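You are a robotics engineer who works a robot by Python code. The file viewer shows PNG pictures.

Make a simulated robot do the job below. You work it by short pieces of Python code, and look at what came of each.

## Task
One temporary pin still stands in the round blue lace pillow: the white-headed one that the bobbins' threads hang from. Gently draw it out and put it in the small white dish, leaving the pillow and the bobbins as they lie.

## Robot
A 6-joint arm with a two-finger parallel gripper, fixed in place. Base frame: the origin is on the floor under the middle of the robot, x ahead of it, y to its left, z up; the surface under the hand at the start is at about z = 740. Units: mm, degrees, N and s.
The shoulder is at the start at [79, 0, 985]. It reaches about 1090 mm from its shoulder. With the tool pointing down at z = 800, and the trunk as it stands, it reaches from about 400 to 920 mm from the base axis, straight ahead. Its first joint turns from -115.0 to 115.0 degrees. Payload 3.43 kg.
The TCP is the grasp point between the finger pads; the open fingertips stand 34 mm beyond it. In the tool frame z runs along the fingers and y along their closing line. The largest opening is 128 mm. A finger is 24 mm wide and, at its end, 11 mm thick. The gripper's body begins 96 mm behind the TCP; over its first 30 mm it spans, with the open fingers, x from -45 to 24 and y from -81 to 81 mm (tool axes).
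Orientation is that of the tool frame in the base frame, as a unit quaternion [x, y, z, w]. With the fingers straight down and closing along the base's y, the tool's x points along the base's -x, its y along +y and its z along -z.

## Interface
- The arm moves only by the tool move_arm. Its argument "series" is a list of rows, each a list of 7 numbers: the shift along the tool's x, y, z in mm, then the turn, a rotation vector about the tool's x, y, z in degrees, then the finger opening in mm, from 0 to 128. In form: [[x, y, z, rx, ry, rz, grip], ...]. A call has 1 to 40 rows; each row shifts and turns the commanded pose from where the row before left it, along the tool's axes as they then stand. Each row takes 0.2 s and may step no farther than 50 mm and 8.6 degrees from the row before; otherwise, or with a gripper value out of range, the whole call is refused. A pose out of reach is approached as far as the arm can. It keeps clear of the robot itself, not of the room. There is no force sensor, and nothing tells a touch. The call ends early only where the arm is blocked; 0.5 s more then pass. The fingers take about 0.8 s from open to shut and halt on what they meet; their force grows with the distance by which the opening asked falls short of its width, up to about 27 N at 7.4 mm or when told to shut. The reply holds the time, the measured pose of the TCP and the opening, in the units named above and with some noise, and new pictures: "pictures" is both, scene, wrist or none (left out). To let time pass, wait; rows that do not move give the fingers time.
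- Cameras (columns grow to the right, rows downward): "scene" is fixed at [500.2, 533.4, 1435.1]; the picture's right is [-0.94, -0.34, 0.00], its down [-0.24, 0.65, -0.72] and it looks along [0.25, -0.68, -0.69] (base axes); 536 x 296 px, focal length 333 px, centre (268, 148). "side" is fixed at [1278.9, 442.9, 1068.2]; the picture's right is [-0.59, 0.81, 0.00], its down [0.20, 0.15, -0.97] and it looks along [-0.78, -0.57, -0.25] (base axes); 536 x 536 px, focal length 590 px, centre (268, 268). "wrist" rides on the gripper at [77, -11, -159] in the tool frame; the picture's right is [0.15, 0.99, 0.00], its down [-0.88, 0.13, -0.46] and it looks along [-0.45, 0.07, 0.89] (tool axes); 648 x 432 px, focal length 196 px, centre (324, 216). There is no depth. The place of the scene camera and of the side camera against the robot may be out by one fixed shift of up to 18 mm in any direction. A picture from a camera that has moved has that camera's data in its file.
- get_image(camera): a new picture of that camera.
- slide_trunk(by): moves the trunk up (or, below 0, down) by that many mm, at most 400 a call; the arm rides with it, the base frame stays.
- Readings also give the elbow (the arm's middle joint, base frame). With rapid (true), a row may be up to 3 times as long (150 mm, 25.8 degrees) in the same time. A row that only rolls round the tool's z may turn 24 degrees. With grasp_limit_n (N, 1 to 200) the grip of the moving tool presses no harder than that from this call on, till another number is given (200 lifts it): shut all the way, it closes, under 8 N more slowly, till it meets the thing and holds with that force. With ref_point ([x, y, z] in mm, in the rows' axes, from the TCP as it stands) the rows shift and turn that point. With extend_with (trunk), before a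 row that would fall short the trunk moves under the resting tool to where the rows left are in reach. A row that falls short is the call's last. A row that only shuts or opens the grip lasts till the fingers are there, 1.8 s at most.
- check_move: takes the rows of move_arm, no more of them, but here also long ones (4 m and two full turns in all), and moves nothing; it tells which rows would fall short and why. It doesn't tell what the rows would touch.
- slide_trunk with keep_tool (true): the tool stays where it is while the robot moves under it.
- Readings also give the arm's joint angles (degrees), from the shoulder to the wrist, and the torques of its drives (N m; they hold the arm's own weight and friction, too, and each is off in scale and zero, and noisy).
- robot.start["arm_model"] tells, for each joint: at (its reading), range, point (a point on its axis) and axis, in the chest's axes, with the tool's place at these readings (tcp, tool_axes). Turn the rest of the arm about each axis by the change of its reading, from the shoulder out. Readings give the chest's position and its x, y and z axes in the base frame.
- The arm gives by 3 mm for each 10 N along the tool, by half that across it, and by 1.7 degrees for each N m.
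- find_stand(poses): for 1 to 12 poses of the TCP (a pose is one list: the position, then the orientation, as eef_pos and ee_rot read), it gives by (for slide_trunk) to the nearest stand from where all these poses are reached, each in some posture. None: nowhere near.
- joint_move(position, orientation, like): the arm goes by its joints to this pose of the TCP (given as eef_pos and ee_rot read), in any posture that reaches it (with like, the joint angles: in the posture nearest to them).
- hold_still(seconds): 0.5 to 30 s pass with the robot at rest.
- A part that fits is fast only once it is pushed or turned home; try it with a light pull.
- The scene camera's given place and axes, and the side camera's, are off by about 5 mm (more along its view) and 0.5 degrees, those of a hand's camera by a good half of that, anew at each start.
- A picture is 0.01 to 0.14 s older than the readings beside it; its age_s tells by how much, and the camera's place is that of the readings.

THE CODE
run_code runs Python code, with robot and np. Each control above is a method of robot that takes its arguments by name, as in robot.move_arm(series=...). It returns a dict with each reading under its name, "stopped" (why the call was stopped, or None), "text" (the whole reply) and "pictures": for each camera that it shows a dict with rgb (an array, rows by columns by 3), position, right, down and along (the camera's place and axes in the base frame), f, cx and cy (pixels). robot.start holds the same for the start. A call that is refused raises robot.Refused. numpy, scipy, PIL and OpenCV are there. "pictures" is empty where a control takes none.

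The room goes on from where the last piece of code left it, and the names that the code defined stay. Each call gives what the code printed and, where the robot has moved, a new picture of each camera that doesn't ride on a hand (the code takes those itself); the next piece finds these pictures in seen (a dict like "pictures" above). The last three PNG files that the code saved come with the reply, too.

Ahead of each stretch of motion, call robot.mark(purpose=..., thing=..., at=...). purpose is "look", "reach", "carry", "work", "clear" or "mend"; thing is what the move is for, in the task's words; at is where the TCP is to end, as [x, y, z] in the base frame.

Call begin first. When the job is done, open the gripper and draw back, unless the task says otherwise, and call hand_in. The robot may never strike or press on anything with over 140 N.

Request:
begin()

```text
The code runs in /workdir/runs/start0.
time_s: 0.0
eef_pos: [594.5, -34.1, 1012.9]
ee_rot: [0.0, 1.0, 0.0, 0.0]
opening: 128.2
joint angles: [3.7, 10.1, 0.0, 102.9, 0.0, 67.0, -3.8]
joint torques: [-0.17, -20.54, 0.3, -10.01, 0.06, 0.38, -0.16]
elbow: [191.6, -4.7, 1391.3]
trunk travel left (down, up): [-500.0, 290.0]
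chest position: [80.4, -0.6, 984.6]
chest axes: [[1.0, 0.0002, 0.0], [-0.0002, 1.0, 0.0], [0.0, 0.0, 1.0]]
at 0 s; pictures: scene, side
```

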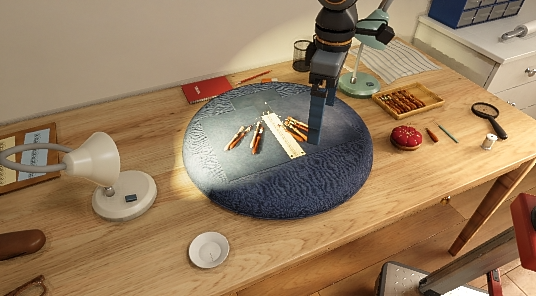

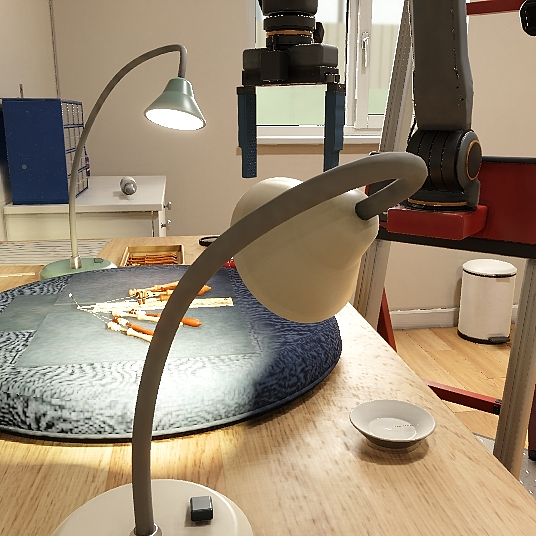

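```python
from PIL import Image
import cv2
print(robot.start.keys())
print(robot.start['arm_model'])
P={}
for c in ['scene','side','wrist']:
    r=robot.get_image(camera=c)
    P[c]=r['pictures'][c]
    print(c,{k:v for k,v in P[c].items() if k!='rgb'})
def crop(p,box,s,name):
    im=Image.fromarray(np.asarray(p['rgb']).astype(np.uint8)).crop(box)
    im=im.resize((im.width*s,im.height*s),Image.BICUBIC); im.save(name)
crop(P['scene'],(200,70,340,180),8,'a.png')
crop(P['side'],(40,250,260,380),5,'b.png')
crop(P['wrist'],(0,0,648,432),2,'c.png')
```

```text
dict_keys(['stopped', 'text', 'time_s', 'eef_pos', 'ee_rot', 'opening', 'joint angles', 'joint torques', 'elbow', 'trunk travel left (down, up)', 'chest position', 'chest axes', 'pictures', 'arm_model'])
{'at': [3.74, 10.06, 0.0, 102.93, 0.0, 67.01, -3.75], 'range': [[-112.0, 112.0], [-18.0, 155.0], [0.0, 0.0], [2.0, 147.0], [-164.0, 164.0], [-115.0, 115.0], [-172.0, 172.0]], 'point': [[0.0, 0.0, -99.9], [0.0, 0.0, 0.1], [21.9, -1.4, 124.1], [113.5, -7.4, 406.4], [253.0, -16.6, 391.7], [515.3, -33.7, 280.2], [515.3, -33.7, 210.2]], 'axis': [[0.0, 0.0, -1.0], [0.0652, 0.9979, 0.0], [0.0, 0.0, 0.0], [0.0652, 0.9979, 0.0], [0.9186, -0.0601, -0.3905], [0.0652, 0.9979, 0.0], [0.0001, 0.0, -1.0]], 'slides': [False, False, False, False, False, False, False], 'tcp': [515.4, -33.7, 29.2], 'tool_axes': [[-1.0, -0.0002, -0.0001], [-0.0002, 1.0, 0.0], [0.0001, 0.0, -1.0]]}
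scene {'position': array([ 500.2,  533.4, 1435.1]), 'right': array([-0.9392, -0.3433,  0.    ]), 'down': array([-0.2383,  0.6519, -0.7199]), 'along': array([ 0.2471, -0.6761, -0.6941]), 'f': 332.6, 'cx': 268.0, 'cy': 148.0, 'age_s': 0.108}
side {'position': array([1278.9,  442.9, 1068.2]), 'right': array([-0.5896,  0.8077,  0.    ]), 'down': array([ 0.1993,  0.1455, -0.9691]), 'along': array([-0.7827, -0.5713, -0.2468]), 'f': 590.4, 'cx': 268.0, 'cy': 268.0, 'age_s': 0.108}
wrist {'position': array([ 517.2,  -46.4, 1173.6]), 'right': array([-1.482e-01,  9.890e-01,  9.000e-04]), 'down': array([0.88  , 0.1315, 0.4564]), 'along': array([ 0.4513,  0.0683, -0.8897]), 'f': 195.5, 'cx': 324.0, 'cy': 216.0, 'age_s': 0.046}
at 0 s; pictures: a.png, b.png, c.png
```

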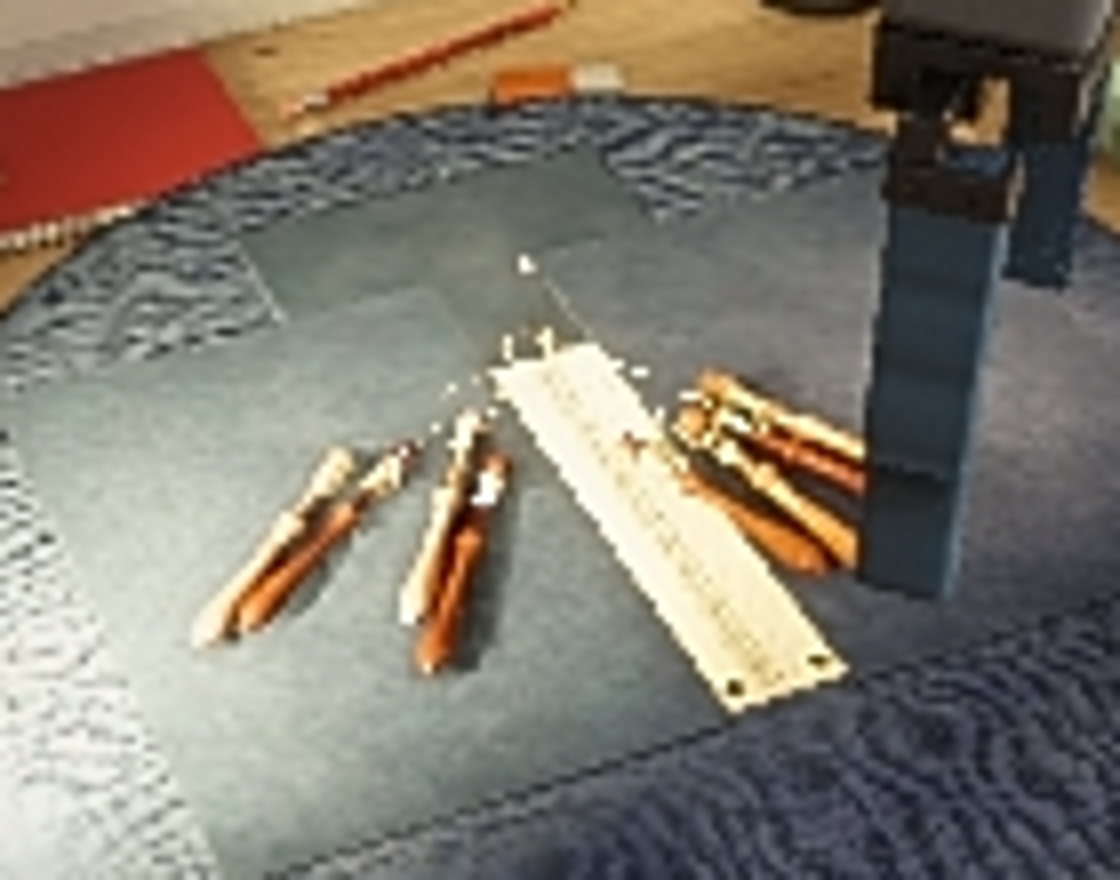

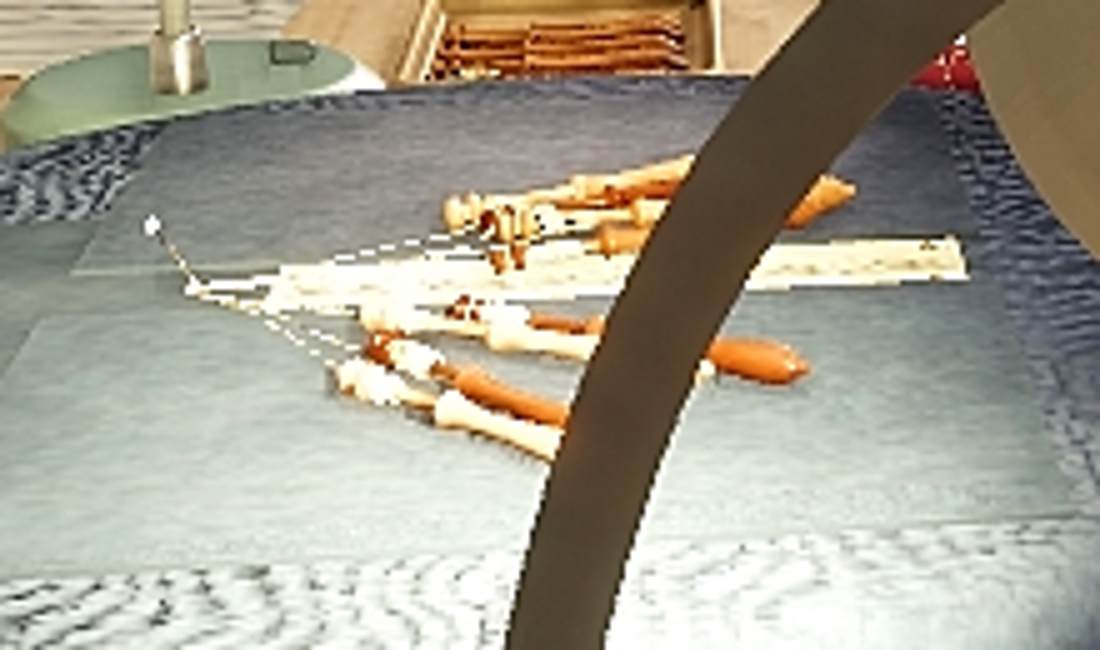

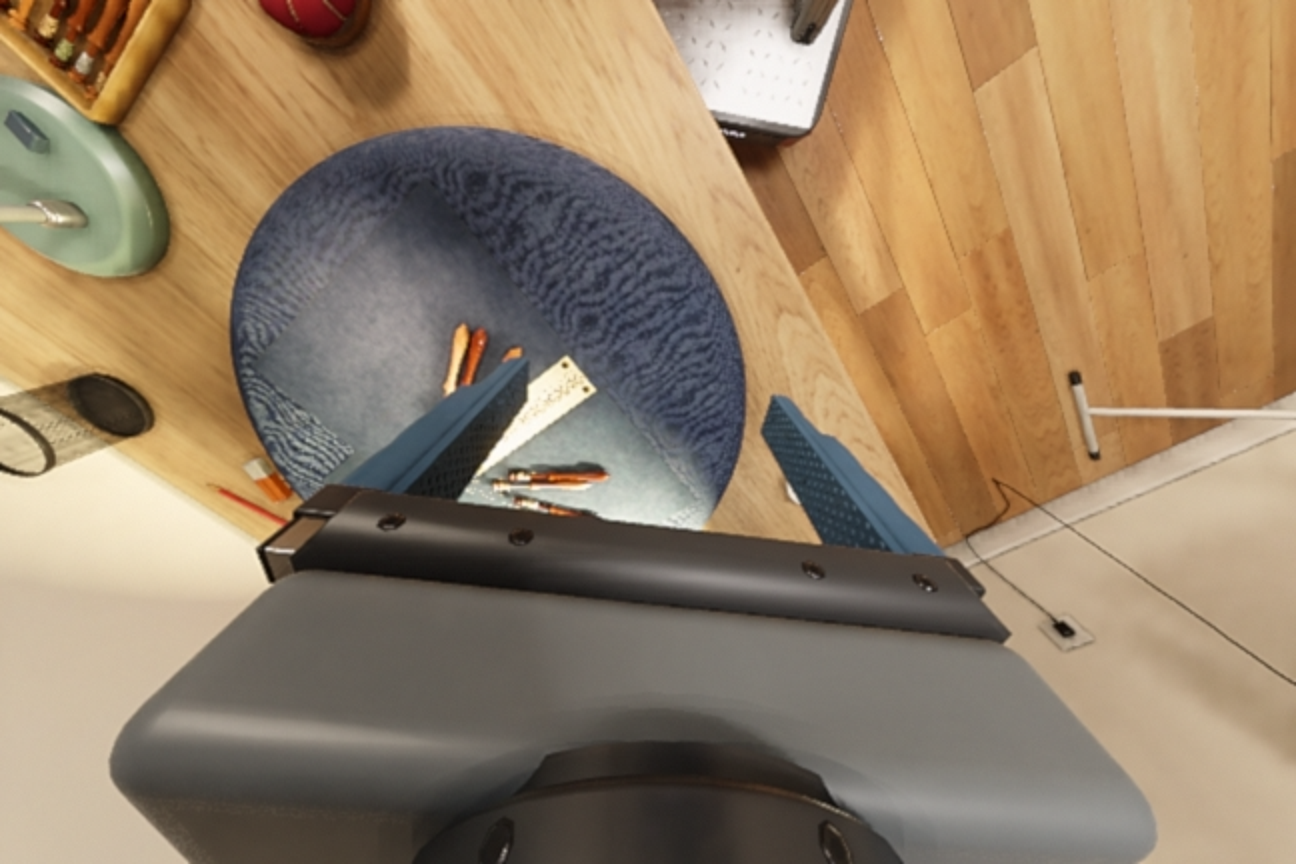

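```python
def avg(c,n=8):
    ims=[]
    for i in range(n):
        p=robot.get_image(camera=c)['pictures'][c]; ims.append(np.asarray(p['rgb']).astype(float))
    p=dict(p); p['rgb']=np.mean(ims,0); return p
for c in P: P[c]=avg(c)
def ray(p,u,v):
    d=np.array(p['along'])+np.array(p['right'])*(u-p['cx'])/p['f']+np.array(p['down'])*(v-p['cy'])/p['f']
    return np.array(p['position'],float),d/np.linalg.norm(d)
def tri(*rs):
    A=np.zeros((3,3));b=np.zeros(3)
    for o,d in rs:
        M=np.eye(3)-np.outer(d,d);A+=M;b+=M@o
    x=np.linalg.solve(A,b)
    return x,[np.linalg.norm((np.eye(3)-np.outer(d,d))@(x-o)) for o,d in rs]
def proj(p,x):
    d=np.array(x)-p['position'];z=d@p['along']
    return np.array([p['cx']+p['f']*(d@p['right'])/z,p['cy']+p['f']*(d@p['down'])/z])
def onz(p,u,v,z):
    o,d=ray(p,u,v);return o+d*(z-o[2])/d[2]
print('head',tri(ray(P['scene'],265.75,102.9),ray(P['side'],70.4,295)))
print('foot',tri(ray(P['scene'],268.4,113),ray(P['side'],80,307.6)))
print('dish',tri(ray(P['scene'],209,249),ray(P['side'],392,419)))
print('tcp proj',proj(P['scene'],[594.5,-34.1+69.5,1012.9-34]),proj(P['scene'],[594.5,-34.1-69.5,1012.9-34]),proj(P['side'],[594.5,-34.1+69.5,1012.9-34]),proj(P['side'],[594.5,-34.1-69.5,1012.9-34]))
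crop(P['scene'],(250,92,290,128),24,'a.png')
crop(P['side'],(58,282,118,330),18,'b.png')
crop(P['scene'],(0,0,536,296),3,'c.png')
```

```text
head (array([ 795.87198642, -254.11559282,  822.30536834]), [np.float64(2.94787559563375), np.float64(2.9478755956337332)])
foot (array([ 784.52236884, -245.32575358,  798.41205541]), [np.float64(7.813135879864923), np.float64(7.8131358798649)])
dish (array([752.7155245 , 222.09243106, 762.62057666]), [np.float64(3.5630200854460528), np.float64(3.5630200854460696)])
tcp proj [308.50141153 138.80842724] [324.15752422 100.82053396] [323.55379738 186.48055238] [242.28797177 180.19613905]
at 0 s; pictures: a.png, b.png, c.png
```

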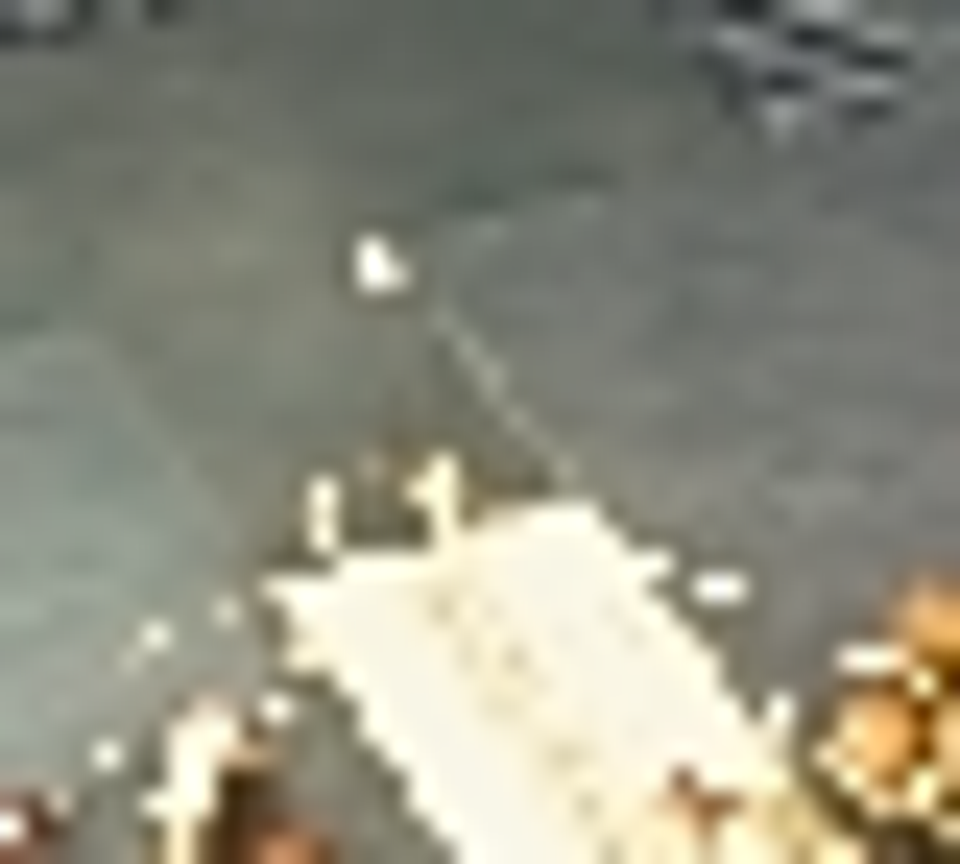

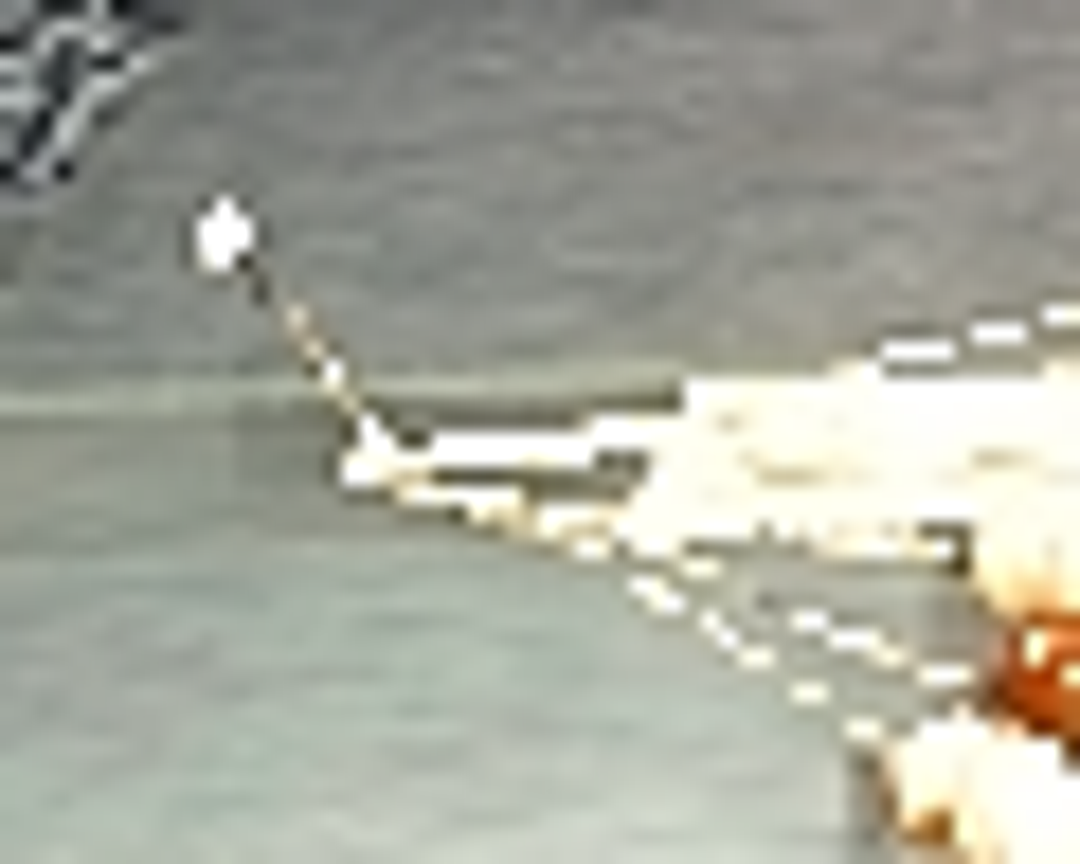

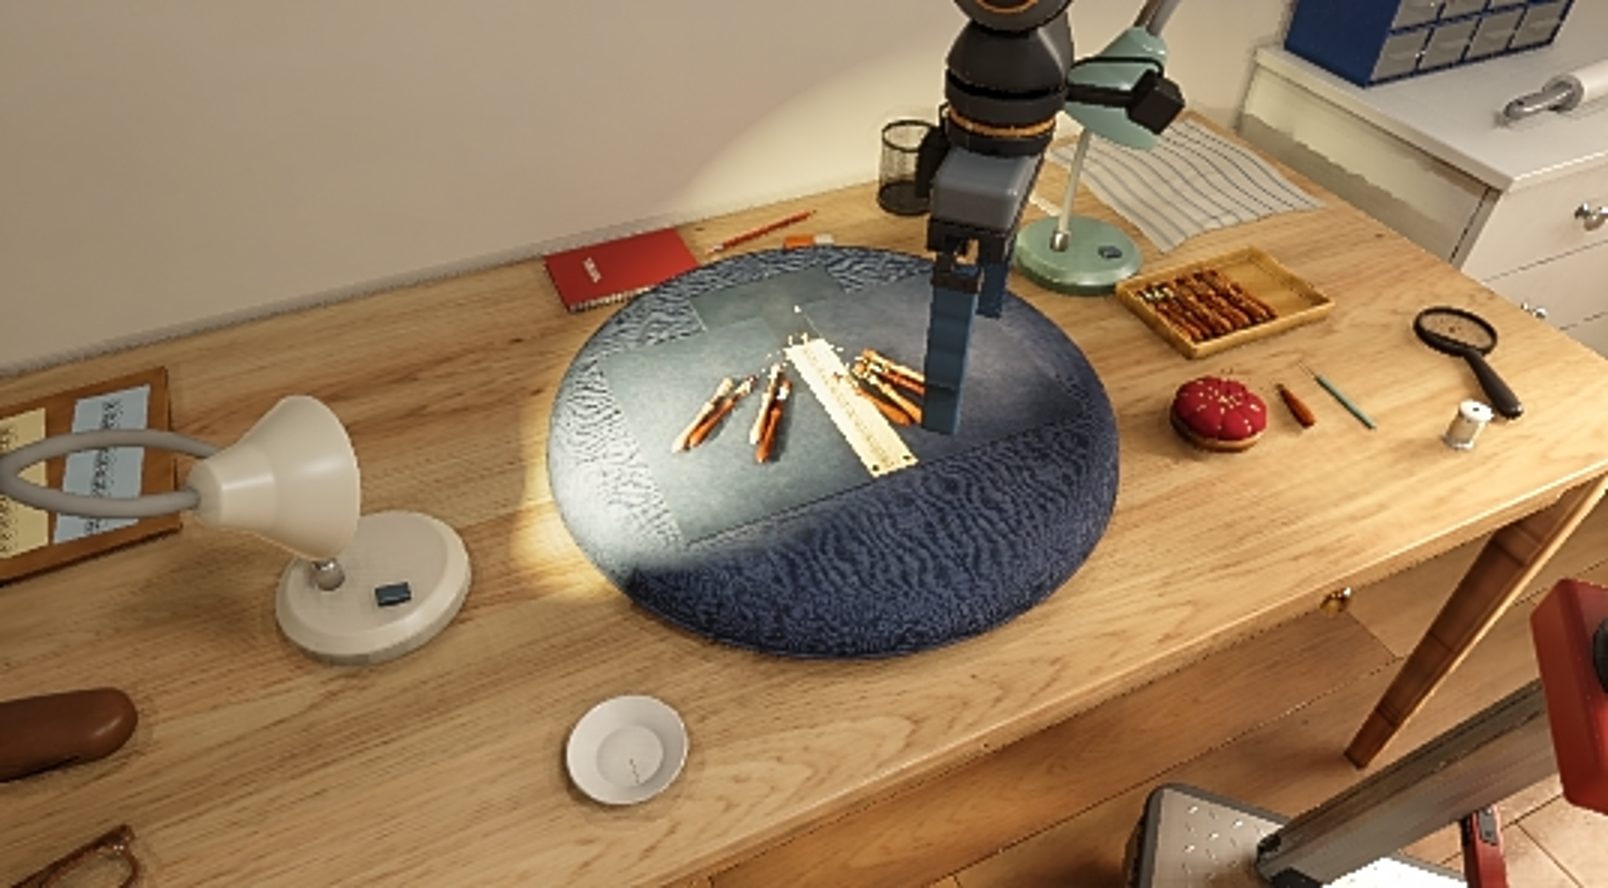

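```python
h,_=tri(ray(P['scene'],265.7,103.1),ray(P['side'],70.4,295.1)); f,e=tri(ray(P['scene'],266,111.2),ray(P['side'],79.1,307))
print(h,_,f,e,h-f,np.linalg.norm(h-f))
def gridcrop(p,box,s,name=None,step=5):
    im=Image.fromarray(np.clip(np.asarray(p['rgb']),0,255).astype(np.uint8)).crop(box)
    im=np.array(im.resize((im.width*s,im.height*s),Image.BICUBIC))
    for u in range(box[0],box[2]):
        if u%step==0:
            x=(u-box[0])*s; cv2.line(im,(x,0),(x,8),(0,255,0),1); cv2.putText(im,str(u),(x-10,20),cv2.FONT_HERSHEY_SIMPLEX,0.35,(0,255,0),1)
    for v in range(box[1],box[3]):
        if v%step==0:
            y=(v-box[1])*s; cv2.line(im,(0,y),(8,y),(0,255,0),1); cv2.putText(im,str(v),(10,y+4),cv2.FONT_HERSHEY_SIMPLEX,0.35,(0,255,0),1)
    if name: Image.fromarray(im).save(name)
    return im
gridcrop(P['scene'],(280,80,350,165),12,'a.png')
gridcrop(P['side'],(225,70,360,190),8,'b.png')
gridcrop(P['wrist'],(210,150,420,270),6,'c.png')
```

```text
[ 795.9511491  -253.78534345  822.04400069] [np.float64(3.186551203542127), np.float64(3.186551203542314)] [ 790.63116446 -241.23231944  803.68619038] [np.float64(5.308652255494978), np.float64(5.308652255495001)] [  5.31998464 -12.553024    18.35781031] 22.866784811428623
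at 0 s; pictures: a.png, b.png, c.png
```

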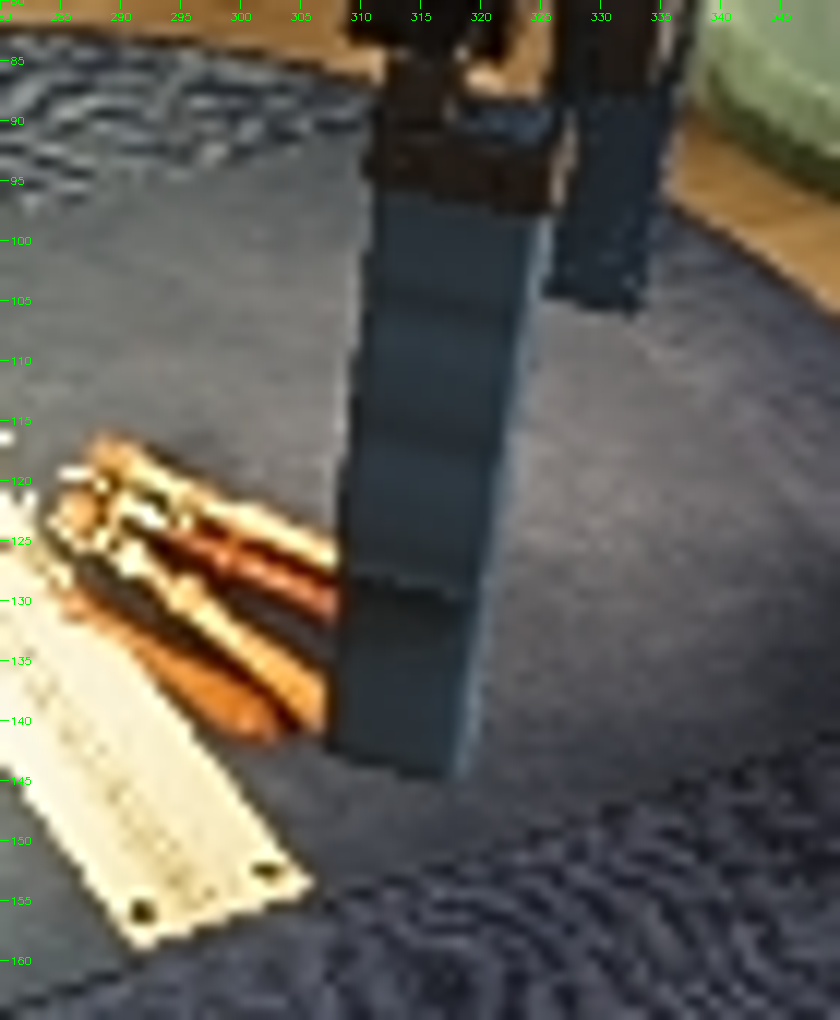

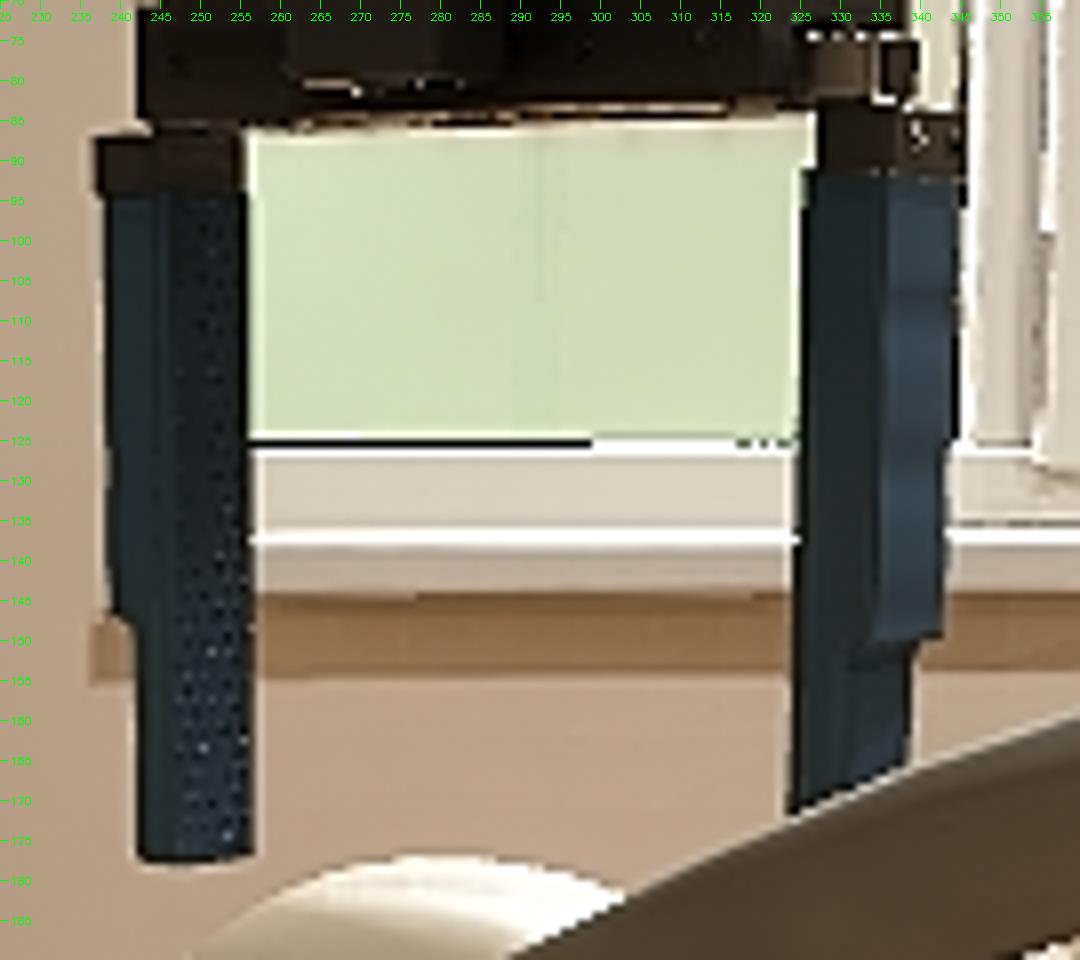

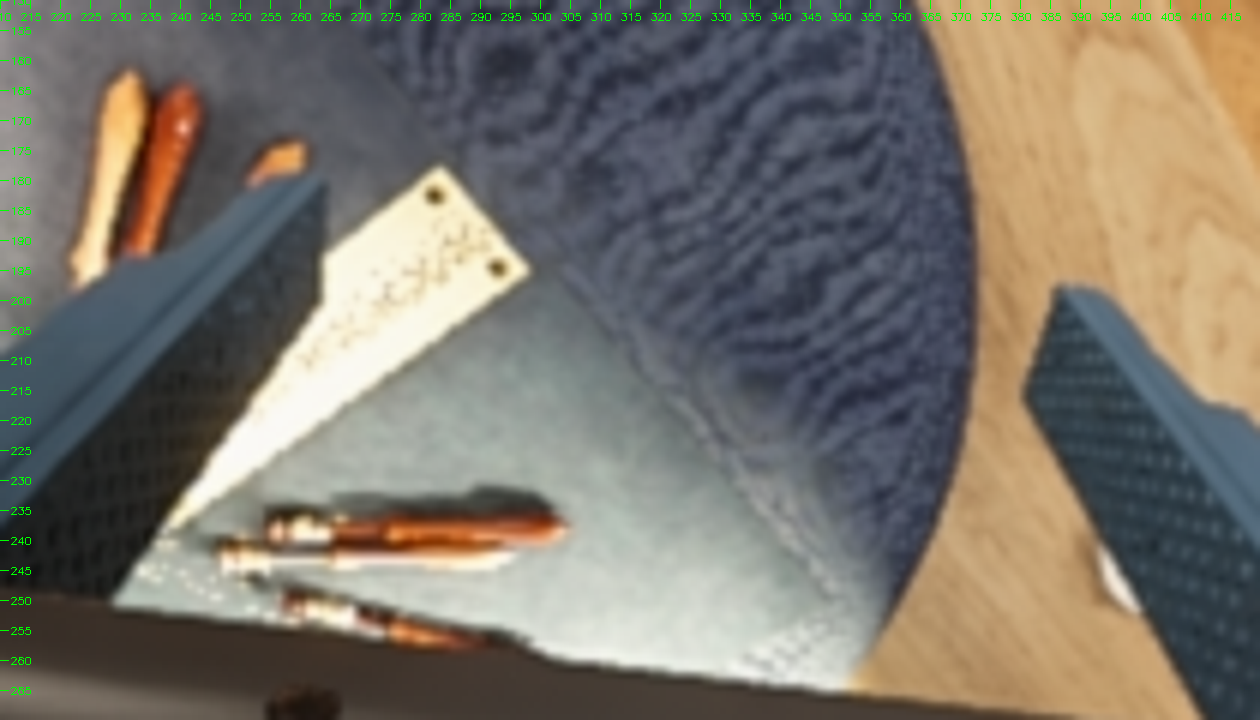

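```python
gridcrop(P['scene'],(180,222,240,278),16,'a.png')
gridcrop(P['side'],(340,385,445,460),10,'b.png')
gridcrop(P['side'],(170,270,260,335),12,'c.png')
```

```text
at 0 s; pictures: a.png, b.png, c.png
```

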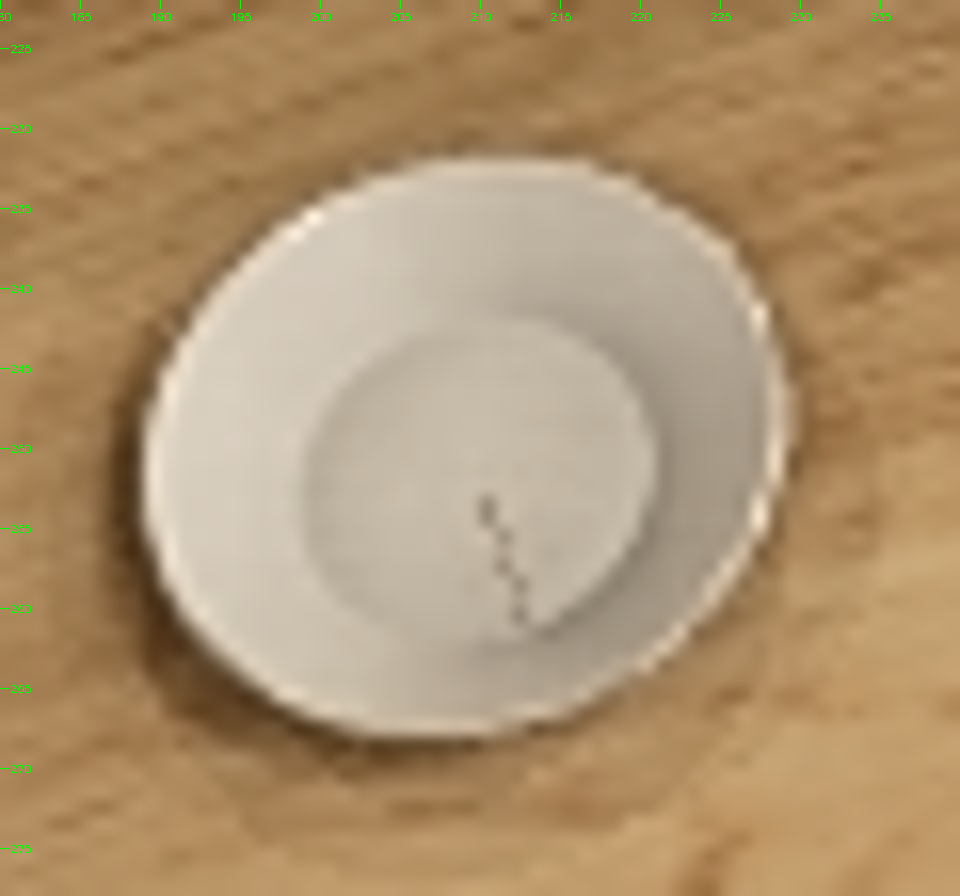

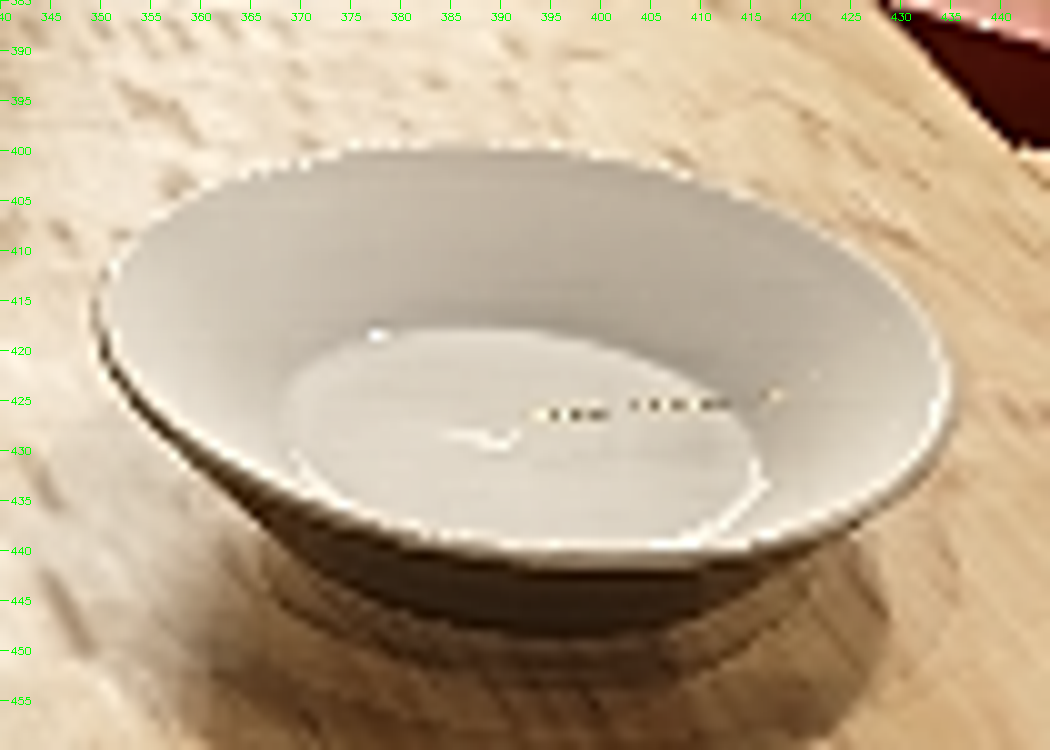

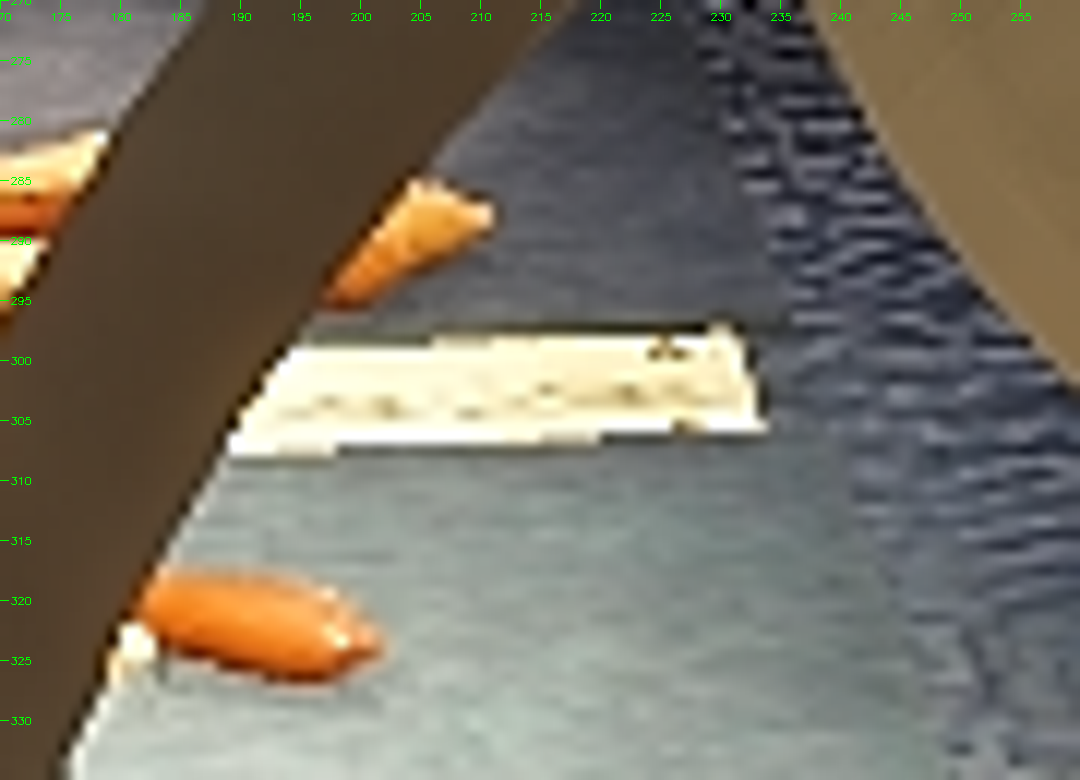

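```python
from scipy.optimize import least_squares
from scipy.spatial.transform import Rotation as R
T0=np.array([594.5,-34.1,1012.9])
def adj(p,dt,dr):
    q=dict(p);M=R.from_rotvec(np.radians(dr)).as_matrix()
    q['position']=np.array(p['position'])+dt
    for k in('right','down','along'):q[k]=M@np.array(p[k])
    return q
tip=lambda x,y:T0+[x,y,-34]
known=[('wrist',tip(-12,-64),(264.3,179.3)),('wrist',tip(12,-64),(263.7,199.7)),('wrist',tip(-12,64),(386.3,197.5)),('wrist',tip(12,64),(380.5,216)),
('scene',tip(12,74),(307.3,142.3)),('scene',tip(-12,74),(317.5,145)),('scene',tip(12,-64),(325.3,104.5)),('scene',tip(-12,-64),(333,106.2)),
('side',tip(12,-64),(246.5,178)),('side',tip(-12,-64),(256.7,177))]
for c,x,uv in known: print(c,proj(P[c],x).round(1),uv)
free={'tackA':{'wrist':(282.4,182.4),'scene':(302.2,152.5),'side':(225.7,299.2)},
'tackB':{'wrist':(293,194.7),'scene':(291.8,156),'side':(227.3,305.4)},
'corA':{'wrist':(283.5,177.5),'scene':(306.3,153.5),'side':(231.5,297.7)},
'corB':{'wrist':(298.5,195),'scene':(291.8,159.2),'side':(234,306)},
'bob':{'wrist':(305,237.7),'scene':(253.6,154.3),'side':(202,323.7)},
'head':{'scene':(265.7,103.1),'side':(70.4,295.1)},
'dishfloor':{'scene':(209.9,252),'side':(392.3,429.5)},
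'dishrim':{'scene':(209.1,249.9),'side':(392.3,420)},
}
names=list(free)
x0=np.concatenate([np.zeros(21)]+[tri(*[ray(P[c],*uv) for c,uv in free[n].items()])[0] for n in names])
def cams(x):
    return {'scene':adj(P['scene'],x[0:3]+x[3:6],x[6:9]),'side':adj(P['side'],x[0:3]+x[9:12],x[12:15]),'wrist':adj(P['wrist'],x[15:18],x[18:21])}
def res(x):
    C=cams(x);r=[x[0:3]/10,x[3:6]/4,x[6:9]/.35,x[9:12]/4,x[12:15]/.35,x[15:18]/2,x[18:21]/.25]
    for c,X,uv in known:r.append((proj(C[c],X)-uv)/.7)
    for i,n in enumerate(names):
        for c,uv in free[n].items(): r.append((proj(C[c],x[21+3*i:24+3*i])-uv)/.5)
    return np.concatenate(r)
s=least_squares(res,x0);x=s.x;C=cams(x)
print(x[:21].round(2),s.cost)
print(res(x)[21:].round(1))
for i,n in enumerate(names):print(n,x[21+3*i:24+3*i].round(1))
h,_=tri(ray(C['scene'],265.7,103.1),ray(C['side'],70.4,295.1)); f,e=tri(ray(C['scene'],266,111.2),ray(C['side'],79.1,307))
print(h,_,f,e,h-f,np.linalg.norm(h-f))
print('card far', tri(ray(C['scene'],274.8,112.7),ray(C['side'],96,303.2)),tri(ray(C['scene'],261.2,116.2),ray(C['side'],93,311)))
```

```text
wrist [264.1 178.5] (264.3, 179.3)
wrist [263.9 200.1] (263.7, 199.7)
wrist [385.7 195.9] (386.3, 197.5)
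wrist [379.5 215.8] (380.5, 216)
scene [302.2 138.8] (307.3, 142.3)
scene [313.7 141.6] (317.5, 145)
scene [318.5 101.1] (325.3, 104.5)
scene [328.7 103.2] (333, 106.2)
side [240.1 181.1] (246.5, 178)
side [250.2 179.8] (256.7, 177)
[ 1.187e+01 -4.110e+00 -4.050e+00 -1.900e-01 -2.500e+00 -6.200e-01
 -3.600e-01  7.000e-02  1.600e-01  2.090e+00  1.840e+00 -2.000e-02
 -2.000e-02  3.000e-02 -6.000e-02 -1.800e-01 -6.300e-01 -1.110e+00
  1.000e-02 -3.000e-02  1.700e-01] 15.366900107733418
[-0.  -0.7  0.4  1.1 -0.  -1.3 -0.8  0.7 -0.4  0.4  1.8  0.6 -3.1 -0.5
  0.7  0.2  0.2 -0.1 -0.2 -0.5  0.   0.3  0.4 -0.   0.   0.1 -0.3  0.4
  0.3 -0.3  0.3  0.3  0.2 -0.3 -0.3  0.7 -0.5 -0.4 -0.2 -0.3 -0.6 -1.1
  0.6  0.4  0.8  0.3  0.8 -0.1 -0.4  0.1  0.   0.2 -0.1 -0.1 -0.1  0.5
 -0.2 -0.1  0.1 -0.5  0.2  0.1]
tackA [ 645.1 -109.8  800.4]
tackB [667.8 -87.4 800.7]
corA [ 634.2 -108.   800.7]
corB [665.7 -76.4 801.3]
bob [762.4 -51.1 807.7]
head [ 807.7 -260.8  819.9]
dishfloor [762.9 216.3 746.5]
dishrim [763.3 216.1 757.4]
[ 807.76464686 -260.92366622  819.88246067] [np.float64(0.17970030267864717), np.float64(0.17970030267847023)] [ 802.39824111 -248.49081181  801.40844386] [np.float64(1.8819207708235588), np.float64(1.881920770823671)] [  5.36640575 -12.43285442  18.47401681] 22.905533761546792
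card far (array([ 773.51976344, -249.36547624,  800.7472456 ]), [np.float64(0.3186944596205202), np.float64(0.31869445962057474)]) (array([ 805.24345556, -214.96641502,  803.88183142]), [np.float64(0.4838277241714649), np.float64(0.48382772417122066)])
at 0 s; pictures: none, as the robot has not moved
```

```python
print('white shade mouth',tri(ray(C['scene'],104,159),ray(C['side'],290,255)))
print('white shade neck',tri(ray(C['scene'],65,165),ray(C['side'],364,210)))
print('white base',tri(ray(C['scene'],131,197),ray(C['side'],202,503)))
print('green shade top',tri(ray(C['scene'],380,11),ray(C['side'],181,80)))
print('green shade mouth',tri(ray(C['scene'],372,38),ray(C['side'],175,119)))
print('foot on z',onz(C['side'],79.1,307,801),onz(C['side'],79.1,307,802),onz(C['scene'],266,111.2,801))
def pose(psi,tilt):
    # tool x = -l ; tilt>0: fingers point toward l
    l=np.array([np.cos(np.radians(psi)),np.sin(np.radians(psi)),0]);dn=np.array([0,0,-1.]);t=np.radians(tilt)
    z=dn*np.cos(t)+l*np.sin(t);xx=-l*np.cos(t)+dn*np.sin(t);y=np.cross(z,xx)
    return R.from_matrix(np.array([xx,y,z]).T)
def rows_from(p0,R0,poses):
    rows=[];p=np.array(p0,float);Rc=R0
    for q,Rq,g in poses:
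        rows.append([*Rc.inv().apply(np.array(q)-p),*np.degrees((Rc.inv()*Rq).as_rotvec()),g]);p=np.array(q,float);Rc=Rq
    return [[float(v) for v in r] for r in rows]
def sm(t): return t*t*(3-2*t)
def bez(pts,t):
    pts=[np.array(p,float) for p in pts]
    while len(pts)>1: pts=[a*(1-t)+b*t for a,b in zip(pts[:-1],pts[1:])]
    return pts[0]
def path(pts,R0,R1,g0,g1,n):
    rv=(R0.inv()*R1).as_rotvec()
    return [(bez(pts,sm(i/n)),R0*R.from_rotvec(rv*sm(i/n)),g0+(g1-g0)*sm(i/n)) for i in range(1,n+1)]
H=h.copy()
Rg=pose(-55,18);zt=Rg.as_matrix()[:,2]
pre=H-zt*(34+30)
R0=R.from_quat([0,1,0,0]);print(pre)
pp=path([T0,pre-zt*70,pre],R0,Rg,128,30,14)
rows=rows_from(T0,R0,pp)
print(np.round(rows,1))
print(robot.check_move(series=rows)['text'])
gridcrop(P['side'],(200,130,440,340),4,'a.png',10)
gridcrop(P['scene'],(0,110,170,230),6,'b.png',10)
```

```text
white shade mouth (array([960.31395884, 216.23655903, 972.57597663]), [np.float64(1.3074815985686878), np.float64(1.3074815985686785)])
white shade neck (array([ 974.49133383,  278.57897114, 1011.71952944]), [np.float64(1.7316903886416395), np.float64(1.7316903886415287)])
white base (array([1002.31342131,  165.44305105,  776.68284212]), [np.float64(0.6139903144848311), np.float64(0.6139903144849989)])
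green shade top (array([ 535.76658312, -293.33657763, 1127.43037261]), [np.float64(1.2768578999897553), np.float64(1.276857899989998)])
green shade mouth (array([ 541.33524514, -302.74662095, 1060.42636955]), [np.float64(2.386931423100604), np.float64(2.3869314231007346)])
foot on z [ 799.44175455 -254.48458958  801.        ] [ 801.31700179 -251.84277685  802.        ] [ 801.30486558 -246.17959905  801.        ]
[ 796.42097541 -244.72322445  880.75007772]
[[-5.500e+00 -5.600e+00  1.900e+00  1.000e-01 -2.000e-01  8.000e-01
   1.266e+02]
 [-1.520e+01 -1.500e+01  5.500e+00  4.000e-01 -7.000e-01  2.200e+00
   1.226e+02]
 [-2.280e+01 -2.100e+01  8.800e+00  5.000e-01 -1.000e+00  3.400e+00
   1.164e+02]
 [-2.830e+01 -2.320e+01  1.190e+01  7.000e-01 -1.300e+00  4.400e+00
   1.086e+02]
 [-3.120e+01 -2.200e+01  1.470e+01  8.000e-01 -1.500e+00  5.100e+00
   9.940e+01]
 [-3.140e+01 -1.840e+01  1.690e+01  9.000e-01 -1.700e+00  5.600e+00
   8.940e+01]
 [-2.880e+01 -1.350e+01  1.820e+01  9.000e-01 -1.800e+00  5.800e+00
   7.900e+01]
 [-2.410e+01 -8.600e+00  1.840e+01  9.000e-01 -1.800e+00  5.800e+00
   6.860e+01]
 [-1.820e+01 -4.500e+00  1.750e+01  9.000e-01 -1.700e+00  5.600e+00
   5.860e+01]
 [-1.210e+01 -1.800e+00  1.550e+01  8.000e-01 -1.500e+00  5.100e+00
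   4.940e+01]
 [-6.700e+00 -5.000e-01  1.280e+01  7.000e-01 -1.300e+00  4.400e+00
   4.160e+01]
 [-2.900e+00  0.000e+00  9.500e+00  5.000e-01 -1.000e+00  3.400e+00
   3.540e+01]
 [-8.000e-01  0.000e+00  5.900e+00  4.000e-01 -7.000e-01  2.200e+00
   3.140e+01]
 [-1.000e-01  0.000e+00  2.100e+00  1.000e-01 -2.000e-01  8.000e-01
   3.000e+01]]
every row is in reach
at 0 s; pictures: scene, side, a.png, b.png
```

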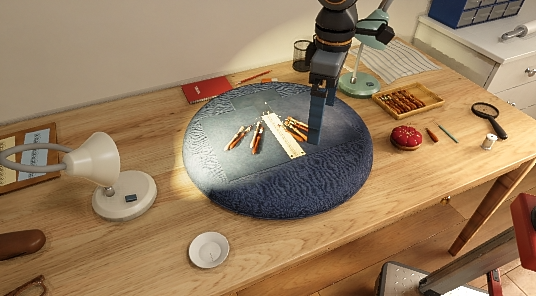

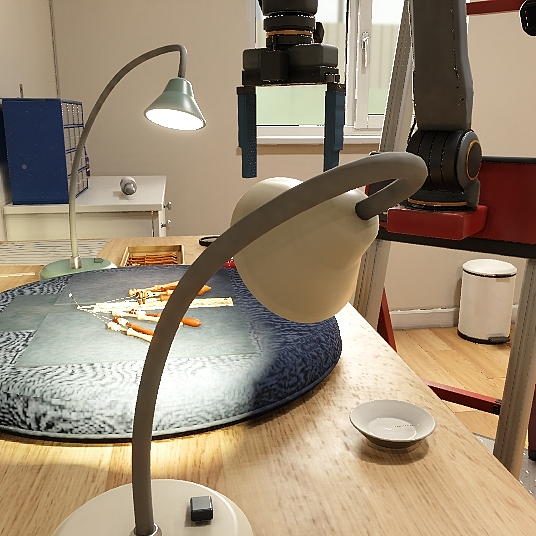

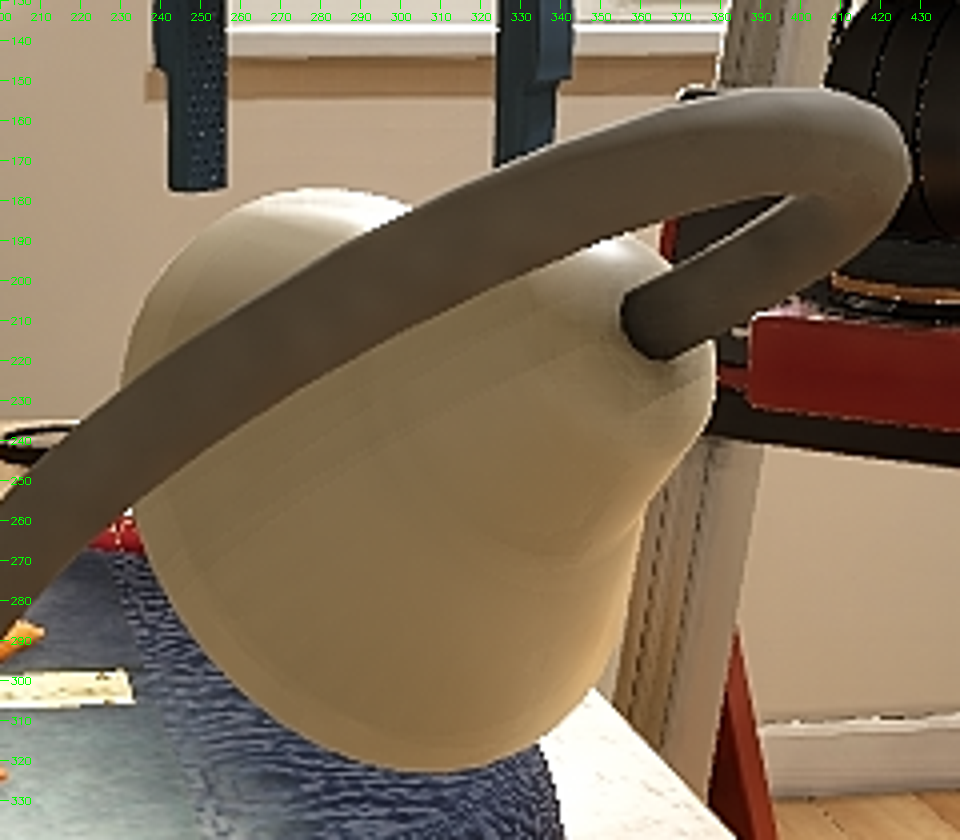

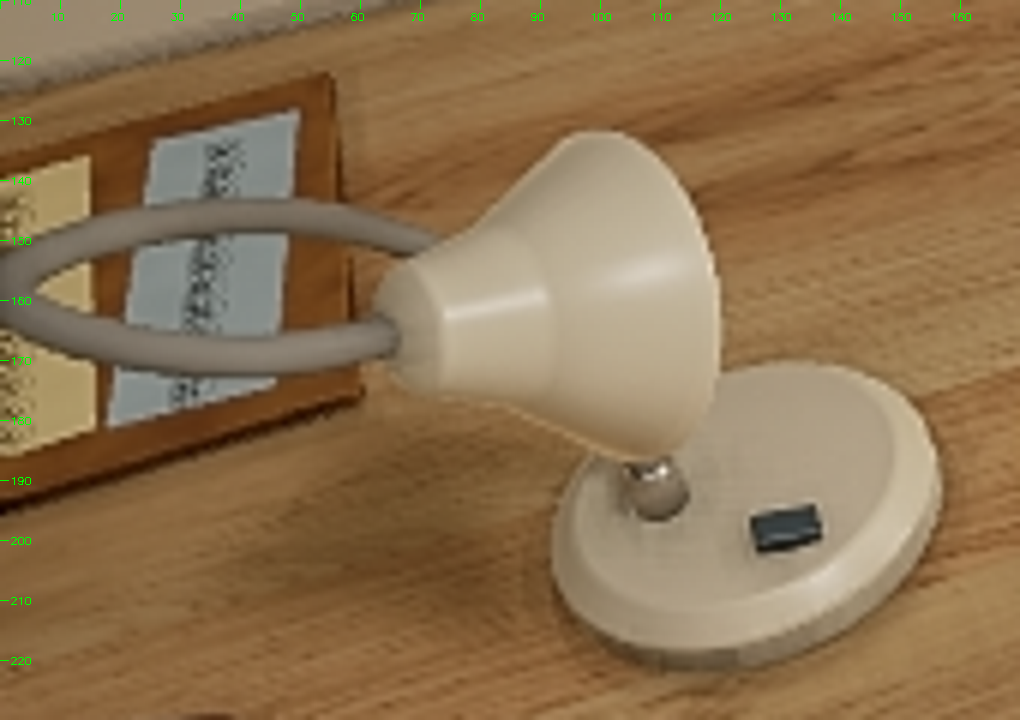

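```python
robot.mark(purpose='reach',thing='white-headed pin',at=[float(v) for v in pre])
r=robot.move_arm(series=rows)
print(r['text'])
cmd_p,cmd_R=pre.copy(),Rg
P1={c:avg(c) for c in['wrist','side','scene']}
print({k:v for k,v in P1['wrist'].items() if k!='rgb'})
print(proj(P1['wrist'],h),proj(P1['wrist'],f))
crop(P1['wrist'],(0,0,648,432),2,'a.png')
gridcrop(P1['wrist'],(285,145,375,225),12,'b.png')
gridcrop(P1['side'],(40,230,140,330),10,'c.png')
```

```text
time_s: 3.6
eef_pos: [795.0, -243.9, 881.8]
ee_rot: [0.455, 0.877, -0.071, 0.139]
opening: 34.8
joint angles: [15.1, 40.5, 0.0, 76.8, -14.9, 49.6, 48.0]
joint torques: [-0.44, -34.23, 1.04, -11.34, -0.14, -0.03, -0.12]
elbow: [373.1, -78.1, 1273.9]
joints allow a turn about the tool's z of: [120.0, -220.0]
trunk travel left (down, up): [-500.0, 290.0]
chest position: [80.4, -0.6, 984.6]
chest axes: [[1.0, 0.0, -0.0001], [0.0, 1.0, 0.0], [0.0001, 0.0, 1.0]]
{'position': array([ 717.5, -152.7, 1009.9]), 'right': array([ 0.7282,  0.6839, -0.0432]), 'down': array([ 0.508 , -0.4966,  0.7038]), 'along': array([ 0.4599, -0.5345, -0.7091]), 'f': 195.5, 'cx': 324.0, 'cy': 216.0, 'age_s': 0.048}
[323.93762382 187.4925132 ] [328.36710158 169.98518771]
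at 4 s; pictures: scene, side, a.png, b.png, c.png
```

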